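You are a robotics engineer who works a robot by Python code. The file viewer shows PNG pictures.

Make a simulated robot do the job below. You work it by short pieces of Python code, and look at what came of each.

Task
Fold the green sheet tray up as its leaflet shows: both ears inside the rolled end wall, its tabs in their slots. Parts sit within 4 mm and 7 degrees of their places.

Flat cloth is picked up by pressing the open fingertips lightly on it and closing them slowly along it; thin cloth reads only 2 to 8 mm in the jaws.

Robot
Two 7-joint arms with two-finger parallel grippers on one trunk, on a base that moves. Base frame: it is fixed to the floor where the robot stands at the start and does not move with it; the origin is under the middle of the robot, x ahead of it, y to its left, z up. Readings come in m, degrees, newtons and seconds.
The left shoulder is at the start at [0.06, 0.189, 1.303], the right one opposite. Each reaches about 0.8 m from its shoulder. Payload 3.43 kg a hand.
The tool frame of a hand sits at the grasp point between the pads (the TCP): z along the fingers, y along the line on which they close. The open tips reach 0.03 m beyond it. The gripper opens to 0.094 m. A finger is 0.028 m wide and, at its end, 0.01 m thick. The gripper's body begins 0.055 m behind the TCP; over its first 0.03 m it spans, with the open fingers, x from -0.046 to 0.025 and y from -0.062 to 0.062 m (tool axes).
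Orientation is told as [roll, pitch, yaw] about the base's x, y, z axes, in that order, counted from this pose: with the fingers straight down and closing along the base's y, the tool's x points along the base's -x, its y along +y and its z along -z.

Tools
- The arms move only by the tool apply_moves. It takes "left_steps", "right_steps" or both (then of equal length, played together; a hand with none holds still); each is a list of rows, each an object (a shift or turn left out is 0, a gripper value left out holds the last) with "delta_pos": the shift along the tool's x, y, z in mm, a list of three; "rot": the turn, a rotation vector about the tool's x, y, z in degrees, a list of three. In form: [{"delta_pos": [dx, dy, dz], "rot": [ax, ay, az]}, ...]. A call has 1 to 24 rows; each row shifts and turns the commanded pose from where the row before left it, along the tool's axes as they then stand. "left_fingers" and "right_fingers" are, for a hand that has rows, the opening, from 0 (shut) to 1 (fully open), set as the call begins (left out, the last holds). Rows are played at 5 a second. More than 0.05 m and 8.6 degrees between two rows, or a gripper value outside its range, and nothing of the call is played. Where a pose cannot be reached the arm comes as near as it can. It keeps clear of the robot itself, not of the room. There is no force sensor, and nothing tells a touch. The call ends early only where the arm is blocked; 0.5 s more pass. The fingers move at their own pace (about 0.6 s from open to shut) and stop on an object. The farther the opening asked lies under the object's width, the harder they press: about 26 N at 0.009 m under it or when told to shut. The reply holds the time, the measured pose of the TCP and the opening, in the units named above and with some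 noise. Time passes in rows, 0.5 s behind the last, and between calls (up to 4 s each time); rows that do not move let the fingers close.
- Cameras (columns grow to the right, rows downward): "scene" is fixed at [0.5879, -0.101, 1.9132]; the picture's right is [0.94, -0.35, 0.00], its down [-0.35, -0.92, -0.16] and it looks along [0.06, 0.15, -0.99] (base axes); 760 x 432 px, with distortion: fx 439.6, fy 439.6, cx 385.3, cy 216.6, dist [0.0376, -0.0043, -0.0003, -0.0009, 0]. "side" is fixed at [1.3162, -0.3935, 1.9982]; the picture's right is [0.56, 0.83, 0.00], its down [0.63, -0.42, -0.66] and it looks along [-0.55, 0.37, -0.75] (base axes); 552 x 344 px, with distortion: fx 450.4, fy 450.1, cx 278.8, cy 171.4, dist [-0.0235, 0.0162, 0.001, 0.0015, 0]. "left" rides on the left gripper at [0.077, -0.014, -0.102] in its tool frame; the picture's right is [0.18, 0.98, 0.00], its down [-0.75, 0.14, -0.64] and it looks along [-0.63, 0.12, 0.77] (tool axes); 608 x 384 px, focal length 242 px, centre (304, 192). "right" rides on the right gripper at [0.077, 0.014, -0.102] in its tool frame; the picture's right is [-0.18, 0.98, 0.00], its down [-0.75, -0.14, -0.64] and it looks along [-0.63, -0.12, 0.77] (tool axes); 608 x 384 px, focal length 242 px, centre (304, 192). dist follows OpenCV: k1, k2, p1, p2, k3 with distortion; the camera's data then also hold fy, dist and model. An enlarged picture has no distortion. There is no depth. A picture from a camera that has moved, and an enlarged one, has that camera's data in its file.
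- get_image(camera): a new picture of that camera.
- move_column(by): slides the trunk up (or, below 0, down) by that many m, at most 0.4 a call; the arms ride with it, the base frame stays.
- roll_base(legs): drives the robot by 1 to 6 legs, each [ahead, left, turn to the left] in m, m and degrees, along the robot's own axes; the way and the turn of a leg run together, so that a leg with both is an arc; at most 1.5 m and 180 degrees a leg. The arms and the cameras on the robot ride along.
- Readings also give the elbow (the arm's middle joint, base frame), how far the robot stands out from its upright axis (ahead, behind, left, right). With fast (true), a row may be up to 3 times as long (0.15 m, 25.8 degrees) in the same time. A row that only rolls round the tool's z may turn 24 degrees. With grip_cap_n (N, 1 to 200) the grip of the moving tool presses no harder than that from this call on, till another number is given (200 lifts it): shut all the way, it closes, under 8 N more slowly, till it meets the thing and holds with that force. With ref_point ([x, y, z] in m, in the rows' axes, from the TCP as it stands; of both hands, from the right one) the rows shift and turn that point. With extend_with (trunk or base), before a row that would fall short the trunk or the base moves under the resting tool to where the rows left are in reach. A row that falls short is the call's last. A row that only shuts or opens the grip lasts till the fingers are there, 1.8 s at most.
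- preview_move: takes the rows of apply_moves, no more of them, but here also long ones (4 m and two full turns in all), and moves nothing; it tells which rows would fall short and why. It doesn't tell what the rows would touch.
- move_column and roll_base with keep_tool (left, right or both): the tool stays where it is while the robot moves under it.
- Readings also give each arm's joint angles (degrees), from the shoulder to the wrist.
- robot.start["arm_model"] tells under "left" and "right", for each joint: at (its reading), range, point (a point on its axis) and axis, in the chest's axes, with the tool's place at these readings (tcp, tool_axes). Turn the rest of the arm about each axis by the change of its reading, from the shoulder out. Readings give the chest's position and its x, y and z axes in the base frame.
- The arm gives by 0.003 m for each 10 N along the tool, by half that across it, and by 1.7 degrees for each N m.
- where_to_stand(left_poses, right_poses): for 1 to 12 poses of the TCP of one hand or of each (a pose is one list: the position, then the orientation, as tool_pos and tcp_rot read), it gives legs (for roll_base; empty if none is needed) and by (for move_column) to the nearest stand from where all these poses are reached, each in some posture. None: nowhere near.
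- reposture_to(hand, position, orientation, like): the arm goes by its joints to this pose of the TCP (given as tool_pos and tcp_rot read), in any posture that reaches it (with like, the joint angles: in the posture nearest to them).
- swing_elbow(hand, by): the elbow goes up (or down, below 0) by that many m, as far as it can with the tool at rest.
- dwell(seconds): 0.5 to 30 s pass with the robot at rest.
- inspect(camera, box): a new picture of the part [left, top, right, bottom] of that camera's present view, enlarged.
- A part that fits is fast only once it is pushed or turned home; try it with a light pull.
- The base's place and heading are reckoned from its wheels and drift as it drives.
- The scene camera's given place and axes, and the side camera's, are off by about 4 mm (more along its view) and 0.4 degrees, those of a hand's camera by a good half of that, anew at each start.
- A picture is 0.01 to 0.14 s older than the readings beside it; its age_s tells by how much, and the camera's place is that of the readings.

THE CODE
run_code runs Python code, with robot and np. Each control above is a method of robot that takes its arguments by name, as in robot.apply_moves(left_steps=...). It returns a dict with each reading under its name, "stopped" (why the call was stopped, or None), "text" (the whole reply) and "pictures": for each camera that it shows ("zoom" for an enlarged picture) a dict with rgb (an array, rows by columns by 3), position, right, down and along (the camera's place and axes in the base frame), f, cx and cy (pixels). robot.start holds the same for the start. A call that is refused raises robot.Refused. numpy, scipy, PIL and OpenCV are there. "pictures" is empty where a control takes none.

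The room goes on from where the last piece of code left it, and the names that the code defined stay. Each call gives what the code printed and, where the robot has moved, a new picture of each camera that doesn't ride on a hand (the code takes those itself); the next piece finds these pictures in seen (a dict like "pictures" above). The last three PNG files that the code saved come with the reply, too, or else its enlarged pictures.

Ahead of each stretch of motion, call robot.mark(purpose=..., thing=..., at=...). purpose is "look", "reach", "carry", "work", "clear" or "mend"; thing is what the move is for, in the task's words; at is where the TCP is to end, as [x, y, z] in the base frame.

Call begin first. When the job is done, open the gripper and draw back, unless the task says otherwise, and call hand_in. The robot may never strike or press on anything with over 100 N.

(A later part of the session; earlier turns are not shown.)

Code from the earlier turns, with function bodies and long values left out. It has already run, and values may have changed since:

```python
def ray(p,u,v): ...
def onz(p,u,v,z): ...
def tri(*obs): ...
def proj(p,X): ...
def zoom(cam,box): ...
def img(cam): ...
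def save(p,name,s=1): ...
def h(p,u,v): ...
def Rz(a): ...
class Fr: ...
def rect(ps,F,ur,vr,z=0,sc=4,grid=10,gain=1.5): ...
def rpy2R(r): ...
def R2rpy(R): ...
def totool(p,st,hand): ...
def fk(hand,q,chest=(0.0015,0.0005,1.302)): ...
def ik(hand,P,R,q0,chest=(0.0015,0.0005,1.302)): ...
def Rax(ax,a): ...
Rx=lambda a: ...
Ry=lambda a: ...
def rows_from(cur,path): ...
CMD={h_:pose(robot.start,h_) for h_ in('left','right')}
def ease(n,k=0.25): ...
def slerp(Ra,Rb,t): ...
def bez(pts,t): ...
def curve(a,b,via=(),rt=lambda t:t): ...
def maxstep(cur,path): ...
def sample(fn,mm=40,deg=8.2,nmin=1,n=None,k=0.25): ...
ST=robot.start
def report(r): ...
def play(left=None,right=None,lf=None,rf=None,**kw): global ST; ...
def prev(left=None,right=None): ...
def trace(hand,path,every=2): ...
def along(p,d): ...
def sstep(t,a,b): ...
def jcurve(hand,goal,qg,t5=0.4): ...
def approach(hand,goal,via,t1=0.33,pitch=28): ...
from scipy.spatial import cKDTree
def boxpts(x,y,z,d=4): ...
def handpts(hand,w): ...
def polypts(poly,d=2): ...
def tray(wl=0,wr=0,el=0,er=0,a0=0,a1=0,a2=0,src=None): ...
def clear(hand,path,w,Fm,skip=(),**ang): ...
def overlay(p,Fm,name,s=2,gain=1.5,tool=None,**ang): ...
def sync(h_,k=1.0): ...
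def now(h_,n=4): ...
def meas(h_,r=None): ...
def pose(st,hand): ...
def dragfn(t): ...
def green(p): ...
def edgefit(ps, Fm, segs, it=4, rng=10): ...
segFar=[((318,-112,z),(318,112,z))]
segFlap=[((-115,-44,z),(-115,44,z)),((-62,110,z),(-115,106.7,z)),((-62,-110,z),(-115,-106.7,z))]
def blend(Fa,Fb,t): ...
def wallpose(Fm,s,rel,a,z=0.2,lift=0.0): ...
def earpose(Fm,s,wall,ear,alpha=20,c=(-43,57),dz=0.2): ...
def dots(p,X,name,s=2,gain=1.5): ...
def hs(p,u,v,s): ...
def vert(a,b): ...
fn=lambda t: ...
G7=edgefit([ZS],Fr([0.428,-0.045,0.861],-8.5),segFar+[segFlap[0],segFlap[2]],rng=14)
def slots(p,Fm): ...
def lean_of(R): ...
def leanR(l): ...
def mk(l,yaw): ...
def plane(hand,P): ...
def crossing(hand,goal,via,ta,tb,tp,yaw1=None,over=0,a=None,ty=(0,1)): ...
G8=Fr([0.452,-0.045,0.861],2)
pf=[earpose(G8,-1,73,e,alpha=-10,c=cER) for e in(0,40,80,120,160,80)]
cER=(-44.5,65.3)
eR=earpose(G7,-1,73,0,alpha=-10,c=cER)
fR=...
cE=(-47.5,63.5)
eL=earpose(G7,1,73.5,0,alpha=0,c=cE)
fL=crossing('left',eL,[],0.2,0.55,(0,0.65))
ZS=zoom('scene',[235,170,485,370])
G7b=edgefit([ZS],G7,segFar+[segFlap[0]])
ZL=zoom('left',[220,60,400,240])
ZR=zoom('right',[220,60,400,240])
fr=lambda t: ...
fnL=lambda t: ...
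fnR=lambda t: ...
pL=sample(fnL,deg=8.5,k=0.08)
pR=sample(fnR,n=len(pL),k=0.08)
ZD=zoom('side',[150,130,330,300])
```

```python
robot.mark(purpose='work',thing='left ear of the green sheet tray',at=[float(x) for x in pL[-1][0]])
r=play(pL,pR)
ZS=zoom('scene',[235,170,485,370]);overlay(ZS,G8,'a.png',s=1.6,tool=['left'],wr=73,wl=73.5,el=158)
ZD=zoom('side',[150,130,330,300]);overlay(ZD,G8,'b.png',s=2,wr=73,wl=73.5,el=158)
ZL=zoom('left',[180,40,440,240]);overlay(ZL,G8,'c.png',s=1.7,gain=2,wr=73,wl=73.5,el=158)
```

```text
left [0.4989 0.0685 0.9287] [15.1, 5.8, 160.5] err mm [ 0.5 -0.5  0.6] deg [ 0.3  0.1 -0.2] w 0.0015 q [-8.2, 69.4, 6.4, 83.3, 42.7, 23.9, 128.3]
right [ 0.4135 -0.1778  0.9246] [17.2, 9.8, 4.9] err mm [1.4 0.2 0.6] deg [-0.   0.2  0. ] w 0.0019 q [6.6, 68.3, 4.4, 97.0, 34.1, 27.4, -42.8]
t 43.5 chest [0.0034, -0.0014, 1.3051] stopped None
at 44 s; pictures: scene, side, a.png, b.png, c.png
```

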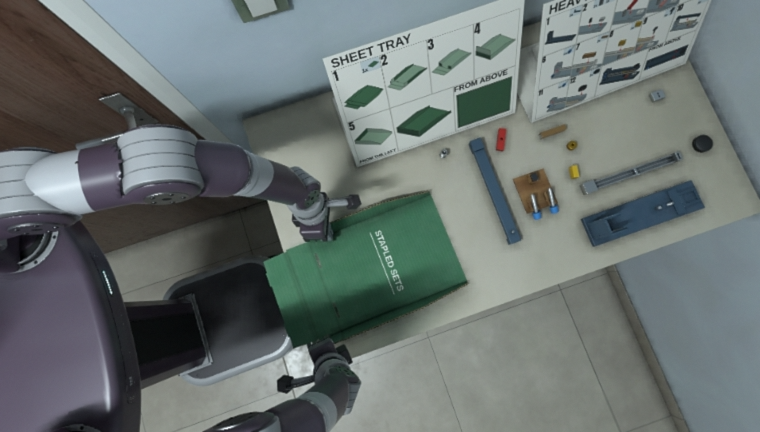

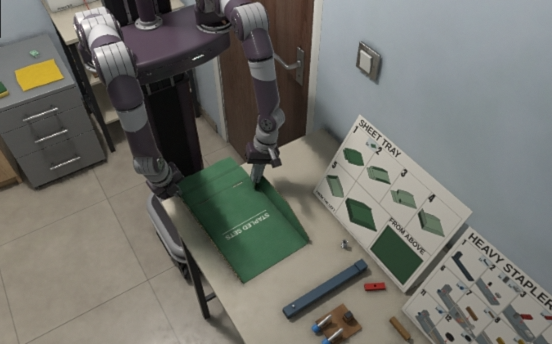

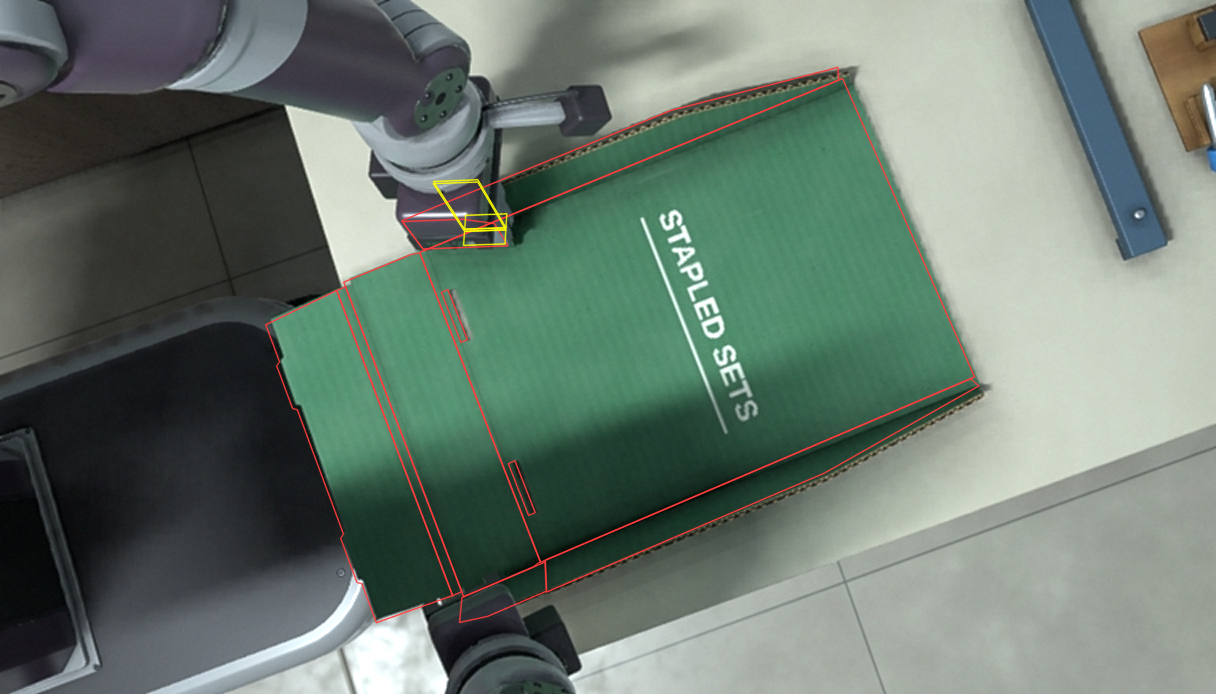

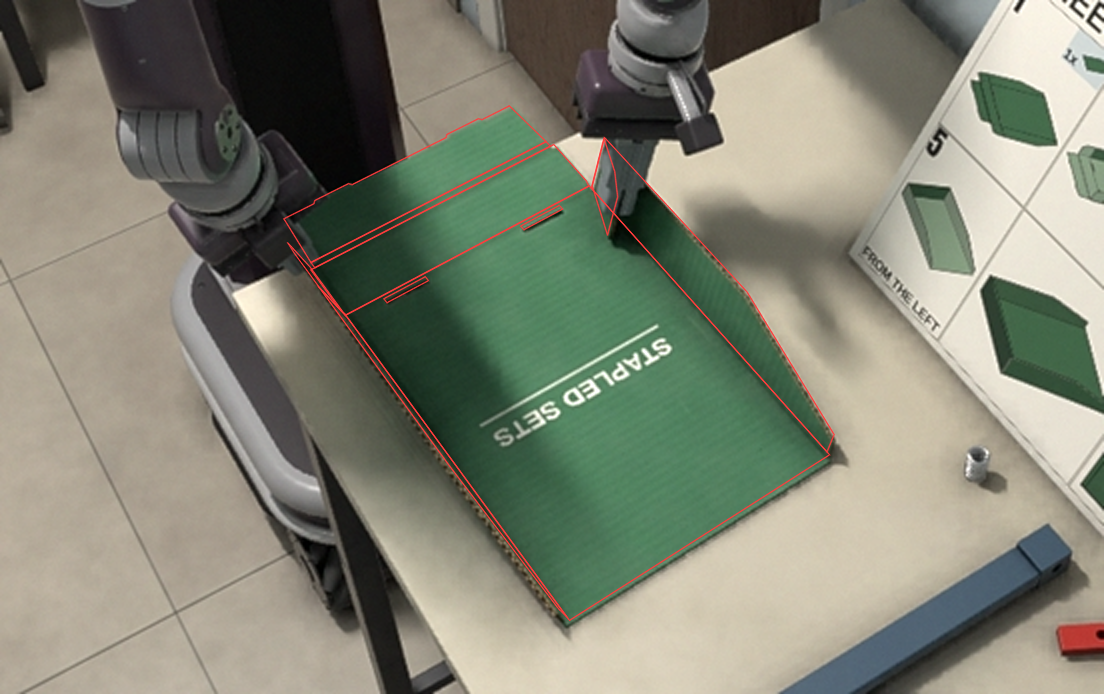

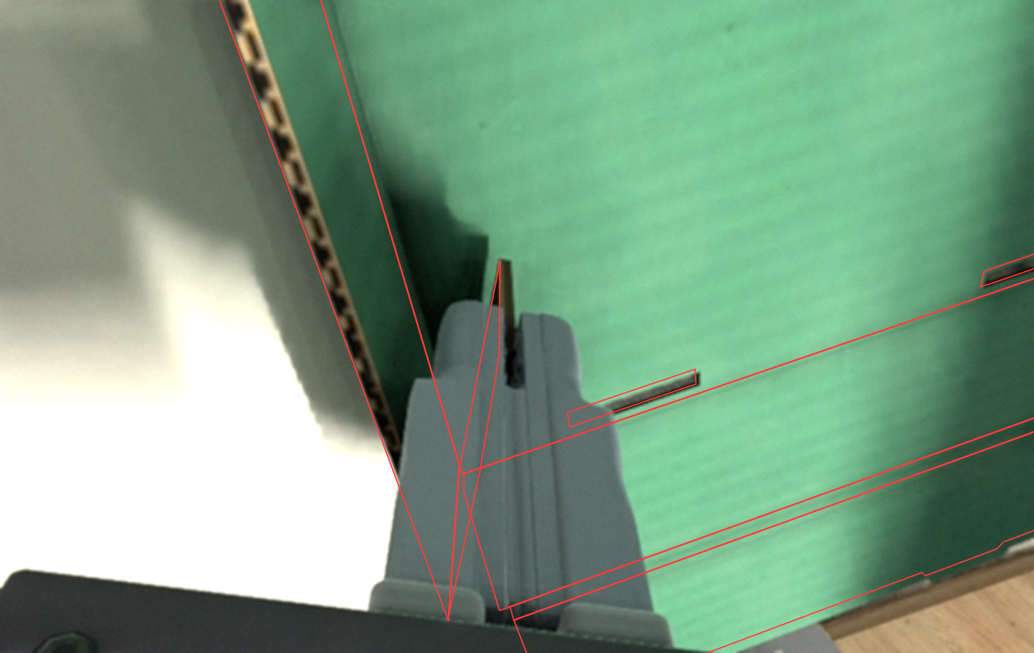

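```python
G8b=Fr([0.4535,-0.0455,0.861],1.7)
sync('left',0.3)
p1=sample(lambda t:earpose(G8,1,73.5,158-53*t,alpha=0,c=cE,dz=0.8),deg=8.5,k=0.15)
def presspose(Fm,u,v,hd,tilt,depth):
    R=Fm.R@mk(tilt*np.array([np.cos(np.radians(hd)),np.sin(np.radians(hd))]),hd)
    low=min((R@np.array([x,0,30.]))[2] for x in(-14,14));tip=R@np.array([0,0,30.])
    P=Fm.w([u,v,0])-np.array([tip[0],tip[1],0])/1000;P[2]=0.8627+(-low-depth)/1000
    return P,R
prL=presspose(G8b,178,36,148,18,5.0);touchL=presspose(G8b,178,36,148,18,-6)
a=p1[-1]
f2=curve(a,touchL,via=[along(a,[0,0,-75])[0],touchL[0]+[-0.03,0.005,0.075]],rt=lambda t:sstep(t,0.1,0.95))
p2=[a]+sample(f2,mm=28,deg=8.5,k=0.2);print(len(p1),len(p2))
clear('left',sample(f2,n=50),66,G8b,wl=73.5,wr=73,el=82);trace('left',p1+p2+[prL],3)
def hh(pl,wl_,pr,wr_):
    A_=np.concatenate([pl[0]+v@pl[1].T/1000 for v in handpts('left',wl_).values()]);B_=np.concatenate([pr[0]+v@pr[1].T/1000 for v in handpts('right',wr_).values()])
    return round(1000*cKDTree(A_).query(B_[::3])[0].min())
pf=[earpose(G8,-1,73,e,alpha=-10,c=cER) for e in(40,80,100,120,140,158)]
print([hh(prL,66,p,2) for p in pf])
n=len(p1)//2+len(p2[::2])+2
prev(p1[1::2]+p2[::2]+[touchL,prL],[CMD['right']]*n+pf)
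```

```text
7 12
left {'f+/earL': (11.0, 4), 'f-/wallL': (22.9, 0), 'f+/base': (8.6, 49), 'f+/table': (9.7, 49), 'f-/base': (8.6, 49), 'f-/table': (9.7, 49)}
left 0 [ -8.  66.  13.  80.  43.  24. 123.] 0.0 0.0 tcp [0.497 0.065 0.929] wr [0.495 0.123 1.126] el [0.366 0.142 1.366]
left 3 [-11.  63.  16.  82.  47.  22.  96.] 0.0 0.0 tcp [0.483 0.048 0.934] wr [0.481 0.106 1.131] el [0.36  0.129 1.374]
left 6 [-13.  61.  16.  86.  54.  20.  68.] 0.0 0.0 tcp [0.466 0.039 0.937] wr [0.463 0.097 1.133] el [0.356 0.121 1.383]
left 9 [-12.  59.  14.  89.  49.  21.  72.] 0.0 0.0 tcp [0.471 0.044 0.959] wr [0.469 0.102 1.156] el [0.353 0.126 1.402]
left 12 [-13.  59.  14.  81.  41.  20.  98.] 0.0 0.0 tcp [0.521 0.033 0.976] wr [0.498 0.087 1.173] el [0.352 0.12  1.401]
left 15 [-16.  71.  13.  61.  18.  20. 145.] 0.0 0.0 tcp [0.588 0.011 0.946] wr [0.538 0.048 1.142] el [0.361 0.1   1.342]
left 18 [-17.  86.  13.  35.   8.  29. 160.] 0.0 0.0 tcp [0.622 0.    0.902] wr [0.568 0.032 1.097] el [0.358 0.097 1.259]
left 19 [-17.  88.  14.  31.   8.  30. 160.] 0.0 0.0 tcp [0.622 0.    0.891] wr [0.568 0.032 1.086] el [0.355 0.097 1.244]
[135, 102, 82, 84, 98, 115]
every row is in reach
at 44 s; pictures: scene, side
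```

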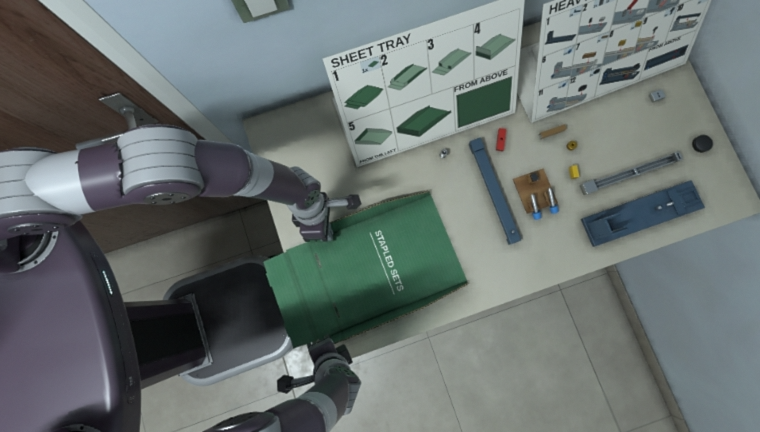

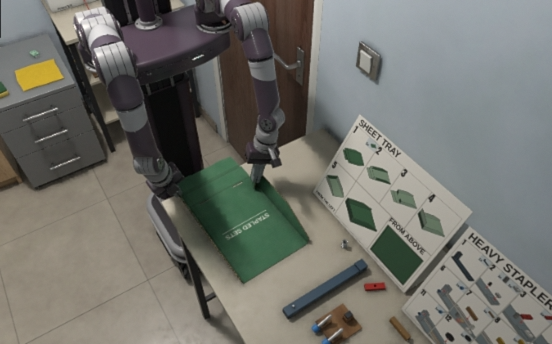

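```python
from scipy.optimize import minimize
from scipy.interpolate import PchipInterpolator
FP=np.array([(0,30),(6,30),(9,28.5),(10,25),(10,9),(16,7),(19,-45),(19,-55),(0,-55)],float)
def fingers2d(C,p,w):
    # C: leading pad's tip corner (u,z); p: forward pitch
    ey=np.array([np.cos(np.radians(p)),np.sin(np.radians(p))]);ez=np.array([np.sin(np.radians(p)),-np.cos(np.radians(p))])
    a=C+FP[:,:1]*ey+(FP[:,1:]-30)*ez;b=C+(-w-FP[:,:1])*ey+(FP[:,1:]-30)*ez
    return [a,b]
def chain(th):
    a=np.cumsum(th);d=np.c_[-np.cos(a),np.sin(a)]*np.array([55.5,6.5,53])[:,None];return np.r_[[[0,0]],np.cumsum(d,0)]
def segd(P,A_,B_):
    d=B_-A_;t=np.clip(((P[:,None]-A_)*d).sum(2)/(d*d).sum(1),0,1);Q=A_+t[...,None]*d;return np.linalg.norm(P[:,None]-Q,axis=2),t,Q
def contacts(N,fs,lim):
    out=[]
    for k,f in enumerate(fs):
        D,t,Q=segd(f,N[:-1],N[1:])
        for i in range(len(f)):
            j=D[i].argmin()
            if D[i,j]<lim: out.append((k,j,t[i,j],f[i],(Q[i,j]-f[i])/D[i,j],D[i,j]))
        D,t,Q=segd(N[1:],f,np.roll(f,-1,0))
        for i in range(3):
            j=D[i].argmin()
            if D[i,j]<lim and 0<t[i,j]<1: out.append((k,i,1.0,Q[i,j],(N[i+1]-Q[i,j])/D[i,j],D[i,j]))
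    return out
def sim(keys,mu=0.7,kp=180,step=0.4,show=14):
    keys=np.array(keys,float);s=np.r_[0,np.cumsum(np.linalg.norm(np.diff(keys,axis=0)*[1,1,1,1],axis=1))];ip=PchipInterpolator(s,keys)
    th=np.zeros(3);mx=np.zeros(3);k=kp/0.48;kn=25;S=np.arange(0,s[-1],step);old=ip(0);Nf={};nx=0;fm=0
    def mat(x,P): # finger-fixed coordinates
        return Rz(-x[2])[:2,:2]@(P-x[:2])
    for si in S:
        x=ip(si);f0=fingers2d(old[:2],old[2],old[3]);N0=chain(th);cs=contacts(N0,f0,3.0);L=[]
        for kf,j,t,Pf,n,D in cs:
            m=mat(old,Pf);m[0]-=(x[3]-old[3])*kf;Pn=x[:2]+Rz(x[2])[:2,:2]@m
            L.append((j,t,Pn-Pf,N0[j]*(1-t)+N0[j+1]*t,n,D))
        Fn=[kn*max(0,1.5-c[5]) for c in L]
        def parts(q):
            N=chain(q);o=[]
            for j,t,dP,Q0,n,D in L:
                r=N[j]*(1-t)+N[j+1]*t-Q0-dP;o.append((max(0,1.5-D-r@n),r[0]*n[1]-r[1]*n[0]))
            return o,N
        def E(q):
            o,N=parts(q);e=0.5*k*((q-0.52*mx)**2).sum()-0.5*(k-kp)*(np.maximum(q-mx,0)**2).sum()+2e4*max(0,q[0]-1.59)**2
            return e+sum(0.5*kn*a*a+mu*f*np.sqrt(b*b+4e-4) for (a,b),f in zip(o,Fn))+300*((q-th)**2).sum()
        for it in range(2):
            q=minimize(E,th,method='BFGS',options={'maxiter':25}).x;o,N=parts(q);Fn=[0.5*f+0.5*kn*a for (a,b),f in zip(o,Fn)]
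        th=q;mx=np.maximum(mx,th);old=x;fm=max([fm]+Fn)
        if si>=s[nx]-step*1.01:
            print(np.round(x),'th',np.round(np.degrees(th)),'sum',round(np.degrees(th.sum())),'edge',np.round(N[3]),[('LT'[c[0]],'osf'[c[1]],round(float(c[2]),2),round(float(f),1)) for c,f in zip(cs,Fn) if f>.1],'max',round(fm,1));nx=min(nx+1,len(s)-1);fm=0
keys=[(-114,-56,28,34),(-111,-44,28,34),(-106,-20,28,34),(-92,8,28,34),(-74,27,28,34),(-54,38,28,34),(-32,42,28,34),(-11,44,28,34),(-9,58,28,34),(2,63,28,34),(16,62,28,34),(29,57,26,34),(32,44,14,34),(32.5,28,4,34),(18.5,22,0,20),(17,10,-6,20),(8,9,-6,14)]
for mu in(0.4,1.0): print('mu',mu);sim(keys,mu)
```

```text
mu 0.4
[-114.  -56.   28.   34.] th [0. 0. 0.] sum 0 edge [-115.    0.] [] max 0
[-111.  -44.   28.   34.] th [1. 0. 0.] sum 2 edge [-115.    3.] [('L', 'f', 1.0, 0.3)] max 0.3
[-106.  -20.   28.   34.] th [10.  5.  5.] sum 20 edge [-111.   29.] [('L', 'f', 1.0, 0.4)] max 0.6
[-92.   8.  28.  34.] th [20. 12. 11.] sum 42 edge [-97.  58.] [('L', 'f', 1.0, 0.7)] max 0.7
[-74.  27.  28.  34.] th [28. 17. 15.] sum 61 edge [-80.  77.] [('L', 'f', 1.0, 1.0)] max 1.0
[-54.  38.  28.  34.] th [41. 20. 17.] sum 78 edge [-56.  94.] [('L', 'f', 0.46, 2.2)] max 2.2
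[-32.  42.  28.  34.] th [64. 12.  9.] sum 84 edge [-31. 109.] [('L', 's', 0.25, 2.8), ('L', 'o', 1.0, 1.3)] max 3.8
[-11.  44.  28.  34.] th [87. 11.  9.] sum 106 edge [ 13. 113.] [('L', 'o', 0.89, 5.6)] max 5.6
[-9. 58. 28. 34.] th [88. 15.  9.] sum 111 edge [ 18. 111.] [('L', 'f', 0.01, 4.0)] max 5.5
[ 2. 63. 28. 34.] th [91. 27. 14.] sum 133 edge [ 41. 100.] [('L', 'f', 0.09, 8.1)] max 8.1
[16. 62. 28. 34.] th [91. 52. 28.] sum 171 edge [59. 68.] [('L', 'f', 0.17, 10.1)] max 13.3
[29. 57. 26. 34.] th [90. 55. 43.] sum 188 edge [58. 52.] [('L', 'f', 0.45, 5.8), ('T', 'o', 0.76, 1.1)] max 9.9
[32. 44. 14. 34.] th [91. 66. 55.] sum 211 edge [52. 31.] [('L', 'f', 0.54, 6.1), ('T', 'o', 0.65, 3.4)] max 6.1
[32. 28.  4. 34.] th [90. 74. 66.] sum 229 edge [40. 17.] [('L', 'f', 0.74, 5.3), ('T', 'o', 0.46, 7.3)] max 7.3
[19. 22.  0. 20.] th [90. 83. 79.] sum 252 edge [22.  6.] [('L', 'f', 0.68, 6.6), ('T', 'o', 0.4, 2.6), ('T', 'o', 1.0, 4.7)] max 17.7
[17. 10. -6. 20.] th [92. 88. 81.] sum 261 edge [17.  3.] [('L', 'f', 0.87, 5.6), ('T', 'o', 1.0, 22.4)] max 22.6
[ 8.  9. -6. 14.] th [90. 90. 89.] sum 270 edge [7. 2.] [('L', 'f', 0.88, 6.1), ('T', 'o', 1.0, 6.2)] max 21.9
mu 1.0
[-114.  -56.   28.   34.] th [0. 0. 0.] sum 0 edge [-115.    0.] [] max 0
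[-111.  -44.   28.   34.] th [1. 1. 1.] sum 2 edge [-115.    2.] [('L', 'f', 1.0, 5.0)] max 5.0
[-106.  -20.   28.   34.] th [5. 9. 9.] sum 23 edge [-110.   27.] [('L', 'f', 1.0, 1.9)] max 9.0
[-92.   8.  28.  34.] th [18. 13. 12.] sum 44 edge [-97.  57.] [('L', 'f', 1.0, 1.0)] max 1.9
[-74.  27.  28.  34.] th [27. 18. 17.] sum 62 edge [-79.  76.] [('L', 'f', 1.0, 1.0)] max 1.0
[-54.  38.  28.  34.] th [36. 38. 21.] sum 95 edge [-42.  92.] [('L', 'f', 0.08, 14.4)] max 14.4
[-32.  42.  28.  34.] th [ 51. 113.  16.] sum 181 edge [25. 45.] [('L', 'o', 0.96, 17.3), ('L', 'f', 0.02, 40.6), ('L', 'o', 1.0, 6.2), ('L', 's', 1.0, 19.7)] max 41.0
[-11.  44.  28.  34.] th [68. 96. 41.] sum 205 edge [34. 31.] [('L', 'f', 0.21, 11.5), ('L', 's', 1.0, 3.3)] max 20.9
[-9. 58. 28. 34.] th [76. 47. 36.] sum 159 edge [40. 78.] [('L', 's', 0.83, 4.0), ('L', 'f', 0.11, 13.9), ('L', 'f', 0.16, 14.2), ('L', 's', 1.0, 29.8)] max 32.4
[ 2. 63. 28. 34.] th [72. 58. 27.] sum 156 edge [35. 79.] [('L', 'f', 0.3, 4.7), ('L', 'f', 0.42, 15.8), ('L', 'f', 0.47, 16.3)] max 38.2
[16. 62. 28. 34.] th [84. 56. 24.] sum 164 edge [50. 74.] [('L', 'f', 0.42, 13.2), ('L', 'f', 0.47, 10.1)] max 16.2
[29. 57. 26. 34.] th [92. 60. 24.] sum 175 edge [60. 63.] [('L', 'f', 0.51, 7.4), ('L', 'f', 0.55, 5.6)] max 13.1
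[32. 44. 14. 34.] th [91. 72. 36.] sum 199 edge [57. 41.] [('L', 'f', 0.62, 0.9), ('L', 'f', 0.65, 2.1), ('T', 'o', 0.65, 2.0)] max 7.3
[32. 28.  4. 34.] th [90. 82. 46.] sum 219 edge [48. 23.] [('L', 'f', 0.82, 2.5), ('T', 'o', 0.46, 4.7)] max 4.7
[19. 22.  0. 20.] th [90. 92. 56.] sum 238 edge [34. 10.] [('L', 'f', 0.72, 4.4), ('T', 'o', 0.4, 1.6), ('T', 'o', 1.0, 2.3)] max 17.9
[17. 10. -6. 20.] th [92. 97. 61.] sum 250 edge [27.  5.] [('L', 'f', 0.89, 4.1), ('T', 'o', 1.0, 21.6)] max 21.8
[ 8.  9. -6. 14.] th [90. 95. 73.] sum 258 edge [17.  3.] [('L', 'f', 0.88, 5.0), ('T', 'o', 1.0, 7.7)] max 21.2
at 44 s; pictures: none, as the robot has not moved
```

```python
keys=[(-114,-56,28,34),(-112,-44,28,34),(-109,-22,28,34),(-97,2,28,34),(-79,15,28,34),(-58,20,28,34),(-42,27,28,34),(-26,37,28,34),(-11,46,28,34),(-9,59,28,34),(2,64,28,34),(16,62,28,34),(29,57,26,34),(32,44,14,34),(32.5,28,4,34),(18.5,22,0,20),(16.5,10,-6,21),(8,9,-6,14)]
for mu in(0.4,1.0,1.4): print('mu',mu);sim(keys,mu,step=0.25)
```

```text
mu 0.4
[-114.  -56.   28.   34.] th [0. 0. 0.] sum 0 edge [-115.    0.] [] max 0
[-112.  -44.   28.   34.] th [0. 0. 0.] sum 1 edge [-115.    1.] [('L', 'f', 1.0, 0.1)] max 0.1
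[-109.  -22.   28.   34.] th [8. 4. 4.] sum 16 edge [-112.   24.] [('L', 'f', 1.0, 0.3)] max 0.4
[-97.   2.  28.  34.] th [16. 11. 10.] sum 37 edge [-102.   50.] [('L', 'f', 1.0, 0.8)] max 0.8
[-79.  15.  28.  34.] th [24. 16. 14.] sum 54 edge [-87.  70.] [('L', 'f', 1.0, 1.0)] max 1.0
[-58.  20.  28.  34.] th [36. 16. 13.] sum 65 edge [-71.  86.] [('L', 'f', 0.22, 2.0)] max 2.0
[-42.  27.  28.  34.] th [52. 15. 11.] sum 79 edge [-47. 102.] [('L', 'f', 0.1, 3.2)] max 3.2
[-26.  37.  28.  34.] th [69. 12. 10.] sum 91 edge [-21. 111.] [('L', 'o', 0.9, 3.0), ('L', 'f', 0.13, 0.9)] max 3.2
[-11.  46.  28.  34.] th [87. 10.  9.] sum 106 edge [ 13. 113.] [('L', 'o', 0.93, 5.3)] max 5.5
[-9. 59. 28. 34.] th [87. 15. 10.] sum 112 edge [ 19. 111.] [('L', 'f', 0.04, 3.9)] max 5.3
[ 2. 64. 28. 34.] th [91. 25. 15.] sum 131 edge [ 39. 101.] [('L', 'f', 0.11, 6.5)] max 6.5
[16. 62. 28. 34.] th [91. 51. 28.] sum 171 edge [59. 68.] [('L', 'f', 0.18, 10.0)] max 12.0
[29. 57. 26. 34.] th [90. 55. 44.] sum 188 edge [58. 52.] [('L', 'f', 0.45, 5.8), ('T', 'o', 0.76, 2.4)] max 9.9
[32. 44. 14. 34.] th [91. 66. 55.] sum 211 edge [52. 31.] [('L', 'f', 0.54, 6.0), ('T', 'o', 0.65, 3.5)] max 6.1
[32. 28.  4. 34.] th [90. 74. 66.] sum 229 edge [40. 17.] [('L', 'f', 0.75, 5.2), ('T', 'o', 0.46, 7.4)] max 7.4
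[19. 22.  0. 20.] th [90. 84. 79.] sum 252 edge [22.  6.] [('L', 'f', 0.68, 6.6), ('T', 'o', 0.4, 2.9), ('T', 'o', 1.0, 4.6)] max 18.4
[17. 10. -6. 21.] th [91. 88. 82.] sum 261 edge [16.  3.] [('L', 'f', 0.87, 5.6), ('T', 'o', 1.0, 9.0)] max 10.5
[ 8.  9. -6. 14.] th [90. 89. 90.] sum 270 edge [7. 3.] [('L', 'f', 0.88, 6.1), ('T', 'o', 1.0, 6.3)] max 8.5
mu 1.0
[-114.  -56.   28.   34.] th [0. 0. 0.] sum 0 edge [-115.    0.] [] max 0
[-112.  -44.   28.   34.] th [0. 0. 0.] sum 1 edge [-115.    1.] [('L', 'f', 1.0, 0.6)] max 0.6
[-109.  -22.   28.   34.] th [7. 5. 4.] sum 16 edge [-112.   24.] [('L', 'f', 1.0, 0.3)] max 6.0
[-97.   2.  28.  34.] th [13. 13. 13.] sum 39 edge [-101.   49.] [('L', 'f', 1.0, 1.4)] max 1.4
[-79.  15.  28.  34.] th [19. 20. 19.] sum 58 edge [-86.  67.] [('L', 'f', 1.0, 1.3)] max 1.5
[-58.  20.  28.  34.] th [31. 27. 22.] sum 80 edge [-61.  86.] [('L', 'f', 0.27, 4.8)] max 4.8
[-42.  27.  28.  34.] th [48. 28. 20.] sum 97 edge [-32. 100.] [('L', 'f', 0.13, 7.2), ('L', 'o', 1.0, 2.3)] max 7.3
[-26.  37.  28.  34.] th [68. 16. 12.] sum 97 edge [-15. 111.] [('L', 'o', 0.9, 4.4)] max 7.2
[-11.  46.  28.  34.] th [87. 16. 12.] sum 116 edge [ 22. 110.] [('L', 'o', 0.93, 5.4)] max 5.5
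[-9. 59. 28. 34.] th [86. 21. 13.] sum 120 edge [ 25. 107.] [('L', 'f', 0.04, 3.0)] max 5.3
[ 2. 64. 28. 34.] th [91. 25. 16.] sum 132 edge [ 40. 101.] [('L', 'f', 0.11, 4.4)] max 4.4
[16. 62. 28. 34.] th [92. 52. 26.] sum 170 edge [59. 69.] [('L', 'f', 0.17, 9.5)] max 10.9
[29. 57. 26. 34.] th [91. 57. 40.] sum 188 edge [59. 51.] [('L', 'f', 0.42, 5.8)] max 9.4
[32. 44. 14. 34.] th [91. 69. 52.] sum 211 edge [53. 30.] [('L', 'f', 0.53, 5.9)] max 5.9
[32. 28.  4. 34.] th [90. 77. 63.] sum 230 edge [41. 17.] [('L', 'f', 0.73, 5.1), ('T', 'o', 0.46, 2.7)] max 5.9
[19. 22.  0. 20.] th [90. 83. 80.] sum 252 edge [22.  6.] [('L', 'f', 0.69, 6.4), ('T', 'o', 0.4, 2.7), ('T', 'o', 1.0, 3.9)] max 20.8
[17. 10. -6. 21.] th [91. 89. 80.] sum 261 edge [16.  3.] [('L', 'f', 0.87, 5.3), ('T', 'o', 1.0, 8.6)] max 10.1
[ 8.  9. -6. 14.] th [90. 90. 90.] sum 270 edge [7. 3.] [('L', 'f', 0.88, 6.1), ('T', 'o', 1.0, 6.6)] max 8.1
mu 1.4
[-114.  -56.   28.   34.] th [0. 0. 0.] sum 0 edge [-115.    0.] [] max 0
[-112.  -44.   28.   34.] th [0. 0. 0.] sum 1 edge [-115.    1.] [('L', 'f', 1.0, 1.0)] max 1.0
[-109.  -22.   28.   34.] th [7. 5. 5.] sum 17 edge [-112.   23.] [('L', 'f', 1.0, 0.3)] max 6.5
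[-97.   2.  28.  34.] th [12. 14. 14.] sum 40 edge [-101.   48.] [('L', 'f', 1.0, 1.5)] max 1.5
[-79.  15.  28.  34.] th [13. 25. 24.] sum 62 edge [-84.  64.] [('L', 'f', 1.0, 1.6)] max 1.6
[-58.  20.  28.  34.] th [15. 80. 30.] sum 125 edge [-22.  64.] [('L', 'f', 0.03, 13.5), ('L', 'f', 0.09, 14.1), ('L', 's', 1.0, 0.8)] max 20.7
[-42.  27.  28.  34.] th [ 31. 114.  38.] sum 182 edge [10. 30.] [('L', 'f', 0.14, 16.4)] max 39.7
[-26.  37.  28.  34.] th [ 51. 109.  41.] sum 201 edge [21. 27.] [('L', 'f', 0.2, 12.3), ('L', 's', 1.0, 4.0)] max 16.2
[-11.  46.  28.  34.] th [68. 83. 49.] sum 201 edge [35. 36.] [('L', 'f', 0.21, 14.1), ('L', 's', 1.0, 16.3)] max 16.3
[-9. 59. 28. 34.] th [72. 55. 27.] sum 154 edge [35. 81.] [('L', 'f', 0.08, 12.5), ('L', 'f', 0.19, 18.7), ('L', 'f', 0.24, 15.8)] max 37.8
[ 2. 64. 28. 34.] th [85. 42. 13.] sum 141 edge [41. 94.] [('L', 'f', 0.08, 9.0), ('L', 'f', 0.19, 37.0), ('L', 'f', 0.25, 15.8)] max 37.7
[16. 62. 28. 34.] th [96. 47.  5.] sum 148 edge [57. 87.] [('L', 'f', 0.1, 29.0), ('L', 'f', 0.21, 36.5), ('L', 'f', 0.27, 5.8)] max 37.1
[29. 57. 26. 34.] th [92. 62. 21.] sum 175 edge [61. 63.] [('L', 'f', 0.5, 8.3), ('L', 'f', 0.54, 5.2)] max 37.3
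[32. 44. 14. 34.] th [91. 73. 34.] sum 198 edge [58. 41.] [('L', 'f', 0.61, 1.4), ('L', 'f', 0.65, 1.7)] max 8.1
[32. 28.  4. 34.] th [90. 84. 44.] sum 218 edge [48. 23.] [('L', 'f', 0.82, 1.8), ('T', 'o', 0.46, 4.3)] max 4.8
[19. 22.  0. 20.] th [90. 95. 53.] sum 238 edge [34. 10.] [('L', 'f', 0.71, 3.6), ('T', 'o', 0.4, 1.7), ('T', 'o', 1.0, 1.7)] max 18.9
[17. 10. -6. 21.] th [ 91. 100.  58.] sum 249 edge [26.  5.] [('L', 'f', 0.89, 3.6), ('T', 'o', 1.0, 7.7)] max 9.1
[ 8.  9. -6. 14.] th [90. 99. 70.] sum 258 edge [17.  3.] [('L', 'f', 0.87, 4.7), ('T', 'o', 1.0, 8.1)] max 8.2
at 44 s; pictures: none, as the robot has not moved
```

```python
def ax2(p): return np.array([np.cos(np.radians(p)),np.sin(np.radians(p))]),np.array([np.sin(np.radians(p)),-np.cos(np.radians(p))])
p=28;ey,ez=ax2(p);eng=68
def nat(x): 
    t2=x;t1=x*(53+6.5*np.cos(t2))/53;t0=x*(53+6.5*np.cos(t2)+55.5*np.cos(t1+t2))/53;return np.array([t0,t1,t2])
KA=[]
for x,dl in((0,0),(3,0.5),(7,1),(11,1),(15,1)):
    th=nat(np.radians(x));E=chain(th)[3];C=E-ey*(18.6+1.5)+ez*(eng-dl);KA.append((*C,p,34));print(np.round(np.degrees(th)),np.round(C))
stp=lambda C:C+16*ey-23*ez
S0=stp(np.array(KA[-1][:2]));r0=np.linalg.norm(S0);a0=np.degrees(np.arctan2(S0[1],-S0[0]));print(r0,a0)
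for a,dr in((45,0),(58,0.5),(72,1)):
    S=(r0+dr)*np.array([-np.cos(np.radians(a)),np.sin(np.radians(a))]);KA.append((*(S-16*ey+23*ez),p,34))
KA=[(KA[0][0]-3,KA[0][1]-6,p,34)]+KA+[(-10,45.5,p,34)]
print(np.round(KA))
KB=[(-9,58,28,34),(2,63,28,34),(16,62,28,34),(29,57,26,34)]
for mu,d in((0.4,(0,0)),(1.4,(0,0)),(1.0,(3,3)),(1.0,(-3,-3))): print('mu',mu,d);sim(np.array(KA+KB)+[*d,0,0],mu,step=0.3)
```

```text
[0. 0. 0.] [-101.  -69.]
[6. 3. 3.] [-99. -50.]
[15.  8.  7.] [-92. -25.]
[23. 12. 11.] [-79.  -5.]
[30. 17. 15.] [-64.  11.]
71.64267350864623 32.58843287192716
[[-104.  -75.   28.   34.]
 [-101.  -69.   28.   34.]
 [ -99.  -50.   28.   34.]
 [ -92.  -25.   28.   34.]
 [ -79.   -5.   28.   34.]
 [ -64.   11.   28.   34.]
 [ -54.   23.   28.   34.]
 [ -42.   33.   28.   34.]
 [ -26.   41.   28.   34.]
 [ -10.   46.   28.   34.]]
mu 0.4 (0, 0)
[-104.  -75.   28.   34.] th [0. 0. 0.] sum 0 edge [-115.    0.] [] max 0
[-101.  -70.   28.   34.] th [0. 0. 0.] sum 0 edge [-115.    0.] [] max 0
[-99. -50.  28.  34.] th [6. 3. 3.] sum 13 edge [-113.   19.] [('L', 'f', 1.0, 0.2)] max 0.3
[-92. -26.  28.  34.] th [14.  8.  7.] sum 30 edge [-106.   43.] [('L', 'f', 1.0, 0.5)] max 0.5
[-80.  -5.  28.  34.] th [22. 13. 12.] sum 47 edge [-93.  63.] [('L', 'f', 1.0, 0.7)] max 0.7
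[-64.  11.  28.  34.] th [30. 17. 15.] sum 62 edge [-78.  79.] [('L', 'f', 1.0, 0.9)] max 0.9
[-54.  23.  28.  34.] th [41. 14. 11.] sum 66 edge [-67.  90.] [('L', 'f', 0.19, 1.9)] max 2.0
[-42.  33.  28.  34.] th [54. 15. 12.] sum 80 edge [-44. 103.] [('L', 'f', 0.2, 2.3)] max 2.3
[-26.  41.  28.  34.] th [70.  9.  8.] sum 87 edge [-23. 112.] [('L', 'o', 0.97, 4.1)] max 4.1
[-10.  45.  28.  34.] th [88.  9.  8.] sum 105 edge [ 13. 113.] [('L', 'o', 0.92, 5.5)] max 5.5
[-9. 58. 28. 34.] th [88. 13.  8.] sum 109 edge [ 17. 112.] [('L', 'f', 0.02, 4.0)] max 5.5
[ 2. 63. 28. 34.] th [91. 27. 14.] sum 132 edge [ 40. 100.] [('L', 'f', 0.1, 7.9)] max 7.9
[16. 62. 28. 34.] th [91. 52. 28.] sum 171 edge [59. 68.] [('L', 'f', 0.18, 9.9)] max 13.1
[29. 57. 26. 34.] th [90. 55. 43.] sum 188 edge [58. 52.] [('L', 'f', 0.45, 5.8), ('T', 'o', 0.76, 2.2)] max 9.8
mu 1.4 (0, 0)
[-104.  -75.   28.   34.] th [0. 0. 0.] sum 0 edge [-115.    0.] [] max 0
[-101.  -70.   28.   34.] th [0. 0. 0.] sum 0 edge [-115.    0.] [] max 0
[-99. -50.  28.  34.] th [6. 3. 3.] sum 13 edge [-113.   19.] [('L', 'f', 1.0, 0.1)] max 5.6
[-92. -26.  28.  34.] th [15.  8.  7.] sum 30 edge [-106.   43.] [('L', 'f', 1.0, 0.4)] max 0.5
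[-80.  -5.  28.  34.] th [22. 13. 12.] sum 46 edge [-93.  63.] [('L', 'f', 1.0, 0.7)] max 0.7
[-64.  11.  28.  34.] th [30. 17. 15.] sum 62 edge [-77.  79.] [('L', 'f', 1.0, 0.9)] max 0.9
[-54.  23.  28.  34.] th [41. 14. 11.] sum 66 edge [-67.  90.] [('L', 'f', 0.19, 1.8)] max 2.0
[-42.  33.  28.  34.] th [54. 14. 11.] sum 79 edge [-45. 103.] [('L', 'f', 0.2, 1.9)] max 1.9
[-26.  41.  28.  34.] th [70.  9.  8.] sum 87 edge [-23. 112.] [('L', 'o', 0.97, 4.1)] max 4.1
[-10.  45.  28.  34.] th [88.  9.  8.] sum 105 edge [ 13. 113.] [('L', 'o', 0.92, 5.5)] max 5.5
[-9. 58. 28. 34.] th [88. 13.  8.] sum 109 edge [ 16. 112.] [('L', 'f', 0.02, 3.1)] max 5.5
[ 2. 63. 28. 34.] th [92. 27. 13.] sum 131 edge [ 40. 101.] [('L', 'f', 0.09, 7.0)] max 7.0
[16. 62. 28. 34.] th [92. 53. 24.] sum 169 edge [59. 69.] [('L', 'f', 0.16, 9.3)] max 11.6
[29. 57. 26. 34.] th [92. 58. 38.] sum 188 edge [60. 51.] [('L', 'f', 0.41, 5.7)] max 9.1
mu 1.0 (3, 3)
[-101.  -72.   28.   34.] th [0. 0. 0.] sum 0 edge [-115.    0.] [] max 0
[-98. -67.  28.  34.] th [-6.  9.  9.] sum 12 edge [-114.    6.] [('L', 'f', 1.0, 5.0)] max 11.6
[-96. -47.  28.  34.] th [6. 6. 7.] sum 19 edge [-112.   25.] [('L', 'f', 1.0, 0.1)] max 4.9
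[-89. -23.  28.  34.] th [16.  9.  9.] sum 34 edge [-103.   47.] [('L', 'f', 1.0, 0.4)] max 0.4
[-77.  -2.  28.  34.] th [25. 13. 11.] sum 49 edge [-91.  67.] [('L', 'f', 1.0, 0.6)] max 0.6
[-61.  14.  28.  34.] th [33. 16. 14.] sum 64 edge [-75.  82.] [('L', 'f', 1.0, 0.8)] max 0.9
[-51.  26.  28.  34.] th [45. 13. 10.] sum 68 edge [-63.  94.] [('L', 'f', 0.19, 1.6)] max 1.6
[-39.  36.  28.  34.] th [57. 14. 11.] sum 82 edge [-40. 105.] [('L', 'f', 0.22, 2.0)] max 2.0
[-23.  44.  28.  34.] th [74.  9.  8.] sum 90 edge [-16. 113.] [('L', 's', 0.01, 1.9), ('L', 'o', 1.0, 2.1)] max 3.8
[-7. 48. 28. 34.] th [91.  9.  8.] sum 108 edge [ 19. 112.] [('L', 'o', 0.97, 9.0), ('L', 'o', 1.0, 0.9)] max 9.0
[-6. 61. 28. 34.] th [89. 14. 10.] sum 113 edge [ 21. 111.] [('L', 'f', 0.08, 3.2)] max 10.6
[ 5. 66. 28. 34.] th [91. 28. 15.] sum 134 edge [41. 99.] [('L', 'f', 0.17, 5.5)] max 5.5
[19. 65. 28. 34.] th [92. 45. 27.] sum 163 edge [57. 75.] [('L', 'f', 0.25, 6.5)] max 7.4
[32. 60. 26. 34.] th [93. 51. 37.] sum 181 edge [61. 58.] [('L', 'f', 0.45, 4.9), ('T', 'o', 0.81, 20.3)] max 20.3
mu 1.0 (-3, -3)
[-107.  -78.   28.   34.] th [0. 0. 0.] sum 0 edge [-115.    0.] [] max 0
[-104.  -73.   28.   34.] th [0. 0. 0.] sum 0 edge [-115.    0.] [] max 0
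[-102.  -53.   28.   34.] th [4. 2. 2.] sum 8 edge [-114.   12.] [('L', 'f', 1.0, 0.2)] max 1.0
[-95. -29.  28.  34.] th [11.  9.  8.] sum 28 edge [-108.   37.] [('L', 'f', 1.0, 1.2)] max 1.5
[-83.  -8.  28.  34.] th [19. 14. 13.] sum 45 edge [-96.  59.] [('L', 'f', 1.0, 1.0)] max 1.1
[-67.   8.  28.  34.] th [27. 18. 16.] sum 61 edge [-80.  76.] [('L', 'f', 1.0, 1.0)] max 1.1
[-57.  20.  28.  34.] th [37. 16. 13.] sum 66 edge [-70.  87.] [('L', 'f', 0.2, 2.6)] max 2.7
[-45.  30.  28.  34.] th [50. 15. 12.] sum 78 edge [-49. 101.] [('L', 'f', 0.19, 2.5)] max 2.6
[-29.  38.  28.  34.] th [66. 12. 10.] sum 88 edge [-26. 110.] [('L', 'o', 0.94, 3.1), ('L', 'f', 0.17, 1.0)] max 3.1
[-13.  42.  28.  34.] th [85.  9.  9.] sum 103 edge [  7. 113.] [('L', 'o', 0.87, 5.5)] max 5.6
[-12.  55.  28.  34.] th [86. 12.  9.] sum 106 edge [ 12. 113.] [('L', 's', 0.75, 3.8)] max 5.5
[-1. 60. 28. 34.] th [92. 24. 11.] sum 128 edge [ 37. 103.] [('L', 'f', 0.02, 5.9), ('L', 'f', 0.08, 3.2)] max 6.0
[13. 59. 28. 34.] th [92. 65. 19.] sum 177 edge [61. 61.] [('L', 'f', 0.08, 16.8)] max 23.1
[26. 54. 26. 34.] th [91. 64. 41.] sum 196 edge [58. 43.] [('L', 'f', 0.36, 7.0)] max 16.2
at 44 s; pictures: none, as the robot has not moved
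```

```python
def endpose(Fm,cu,cz,p,w,v=-25,inplane=1.0):
    lam=0
    for it in range(4):
        z=np.array([np.tan(np.radians(p)),lam,-1]);z/=np.linalg.norm(z)
        y=np.array([np.cos(np.radians(p)),0,np.sin(np.radians(p))]);x=np.cross(y,z);R=np.stack([x,y,z],1)
        ez=np.array([np.sin(np.radians(p)),0,-np.cos(np.radians(p))])
        P=np.array([cu,v,cz+0.2])-y*w/2-z*30-ez*abs(x@ez)*12
        Pw=Fm.w(P);d,n=plane('right',Pw);dl=Fm.R[:2,:2].T@d;lam=inplane*np.tan(np.radians(p))*dl[1]/dl[0]
    return Pw,Fm.R@R
def caps(hand,ps,q0):
    q,ep,er=ik(hand,*ps,q0,ST['chest position']);P,R,pts=fk(hand,q,ST['chest position'])
    S=np.concatenate([np.linspace(pts[i],pts[j],12) for i,j in((1,2),(2,3),(3,5))]);return q,S
qL,SL=caps('left',prL,[-17,88,14,31,8,30,160]);HL=np.concatenate([prL[0]+v@prL[1].T/1000 for v in handpts('left',66).values()])
q=[-30,80,15,110,0,-60,120]
for kx in [(-106,-77,28,34)]+KA[3::2]+KB+[(32,44,14,34),(32.5,28,4,34),(18.5,22,0,20),(8,9,-6,14)]:
    ps=endpose(G8b,*kx);q,SR=caps('right',ps,q);HR=np.concatenate([ps[0]+v@ps[1].T/1000 for v in handpts('right',34).values()])
    print(np.round(kx),np.round(q),'wrist',np.round(SR[-1],3),'hand-hand',hh(prL,66,ps,34),'arm-arm',round(1000*cKDTree(SL).query(SR)[0].min()-90),'Larm-Rhand',round(1000*cKDTree(SL).query(HR)[0].min()-45))
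```

```text
[-106  -77   28   34] [-24.  91.  16. 108.   0. -64. 109.] wrist [ 0.225 -0.119  0.982] hand-hand 229 arm-arm 75 Larm-Rhand 243
[-92. -25.  28.  34.] [-23.  81.  15. 117.   0. -63. 108.] wrist [ 0.239 -0.117  1.034] hand-hand 203 arm-arm 82 Larm-Rhand 196
[-64.  11.  28.  34.] [-21.  73.  14. 120.   0. -57. 107.] wrist [ 0.267 -0.112  1.071] hand-hand 169 arm-arm 98 Larm-Rhand 152
[-42.  33.  28.  34.] [-20.  67.  14. 121.   0. -51. 106.] wrist [ 0.289 -0.11   1.093] hand-hand 147 arm-arm 105 Larm-Rhand 122
[-10.  46.  28.  34.] [-18.  64.  14. 117.   0. -43. 104.] wrist [ 0.32  -0.106  1.106] hand-hand 114 arm-arm 106 Larm-Rhand 93
[-9 58 28 34] [-18.  61.  15. 118.   0. -42. 104.] wrist [ 0.321 -0.106  1.118] hand-hand 111 arm-arm 108 Larm-Rhand 84
[ 2 63 28 34] [-18.  60.  15. 116.   0. -40. 104.] wrist [ 0.332 -0.104  1.123] hand-hand 99 arm-arm 107 Larm-Rhand 73
[16 62 28 34] [-17.  60.  14. 114.   0. -37. 103.] wrist [ 0.346 -0.103  1.122] hand-hand 86 arm-arm 104 Larm-Rhand 65
[29 57 26 34] [-17.  60.  14. 109.   0. -30. 103.] wrist [ 0.366 -0.1    1.122] hand-hand 75 arm-arm 98 Larm-Rhand 55
[32 44 14 34] [-16.  61.  13. 100.   1.  -8. 104.] wrist [ 0.413 -0.086  1.129] hand-hand 57 arm-arm 72 Larm-Rhand 32
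[32. 28.  4. 34.] [-16.  64.  13.  88.  -0.  11. 105.] wrist [ 0.453 -0.075  1.123] hand-hand 38 arm-arm 47 Larm-Rhand 25
[18. 22.  0. 20.] [-17.  65.  14.  84.   0.  17. 105.] wrist [ 0.463 -0.07   1.118] hand-hand 35 arm-arm 40 Larm-Rhand 30
[ 8  9 -6 14] [-17.  69.  14.  77.   0.  26. 105.] wrist [ 0.48  -0.063  1.105] hand-hand 31 arm-arm 29 Larm-Rhand 25
at 44 s; pictures: none, as the robot has not moved
```

```python
prL=presspose(G8b,184,44,142,20,6.0);touchL=presspose(G8b,184,44,142,20,-5)
a=p1[-1]
f2=curve(a,touchL,via=[along(a,[0,0,-75])[0],touchL[0]+[-0.03,0.005,0.075]],rt=lambda t:sstep(t,0.1,0.95))
p2=[a]+sample(f2,mm=28,deg=8.5,k=0.25)
clear('left',sample(f2,n=50),62,G8b,wl=73.5,wr=73,el=82);prev(p1+p2+[prL])
robot.mark(purpose='work',thing='left ear of the green sheet tray',at=[float(x) for x in a[0]])
r=play(left=p1)
robot.mark(purpose='reach',thing='floor of the green sheet tray, to hold it down',at=[float(x) for x in touchL[0]])
r=play(left=p2,lf=62)
ZS=zoom('scene',[235,170,485,370]);overlay(ZS,G8b,'a.png',s=1.6,tool=['left'],wr=73,wl=73.5,el=82)
ZD=zoom('side',[150,130,330,300]);overlay(ZD,G8b,'b.png',s=2,wr=73,wl=73.5,el=82)
L2=img('left');overlay(L2,G8b,'c.png',s=2,gain=1.4,wr=73,wl=73.5,el=82)
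```

```text
left {'f+/earL': (8.9, 4), 'f-/wallL': (23.4, 0), 'f+/base': (7.6, 49), 'f+/table': (8.7, 49), 'f-/base': (7.6, 49), 'f-/table': (8.7, 49)}
every row is in reach
left [0.4661 0.0386 0.9365] [4.4, 15.6, 107.0] err mm [ 0.6 -0.4 -0.1] deg [ 0.3 -0.  -0.5] w 0.0015 q [-12.9, 59.7, 19.3, 83.7, 51.3, 20.3, 70.5]
right [ 0.4126 -0.1782  0.9245] [17.1, 9.9, 4.8] err mm [ 0.5 -0.2  0.5] deg [-0.1  0.3 -0.2] w 0.0019 q [6.6, 68.3, 4.4, 97.1, 34.0, 27.3, -42.5]
t 45.4 chest [0.003, -0.0016, 1.3051] stopped None
left [0.6276 0.0102 0.9001] [-0.2, 19.8, 143.5] err mm [-0.2  0.2 -0.6] deg [ 0.1 -0.  -0.1] w 0.0623 q [-15.2, 92.8, -5.2, 49.7, 16.8, 24.8, 144.6]
right [ 0.4131 -0.1765  0.9234] [17.6, 9.8, 5.1] err mm [ 0.9  1.6 -0.5] deg [0.2 0.1 0.1] w 0.0021 q [6.7, 68.3, 4.5, 97.0, 34.5, 27.4, -43.4]
t 48.8 chest [0.0033, -0.0001, 1.3043] stopped None
at 49 s; pictures: scene, side, a.png, b.png, c.png
```

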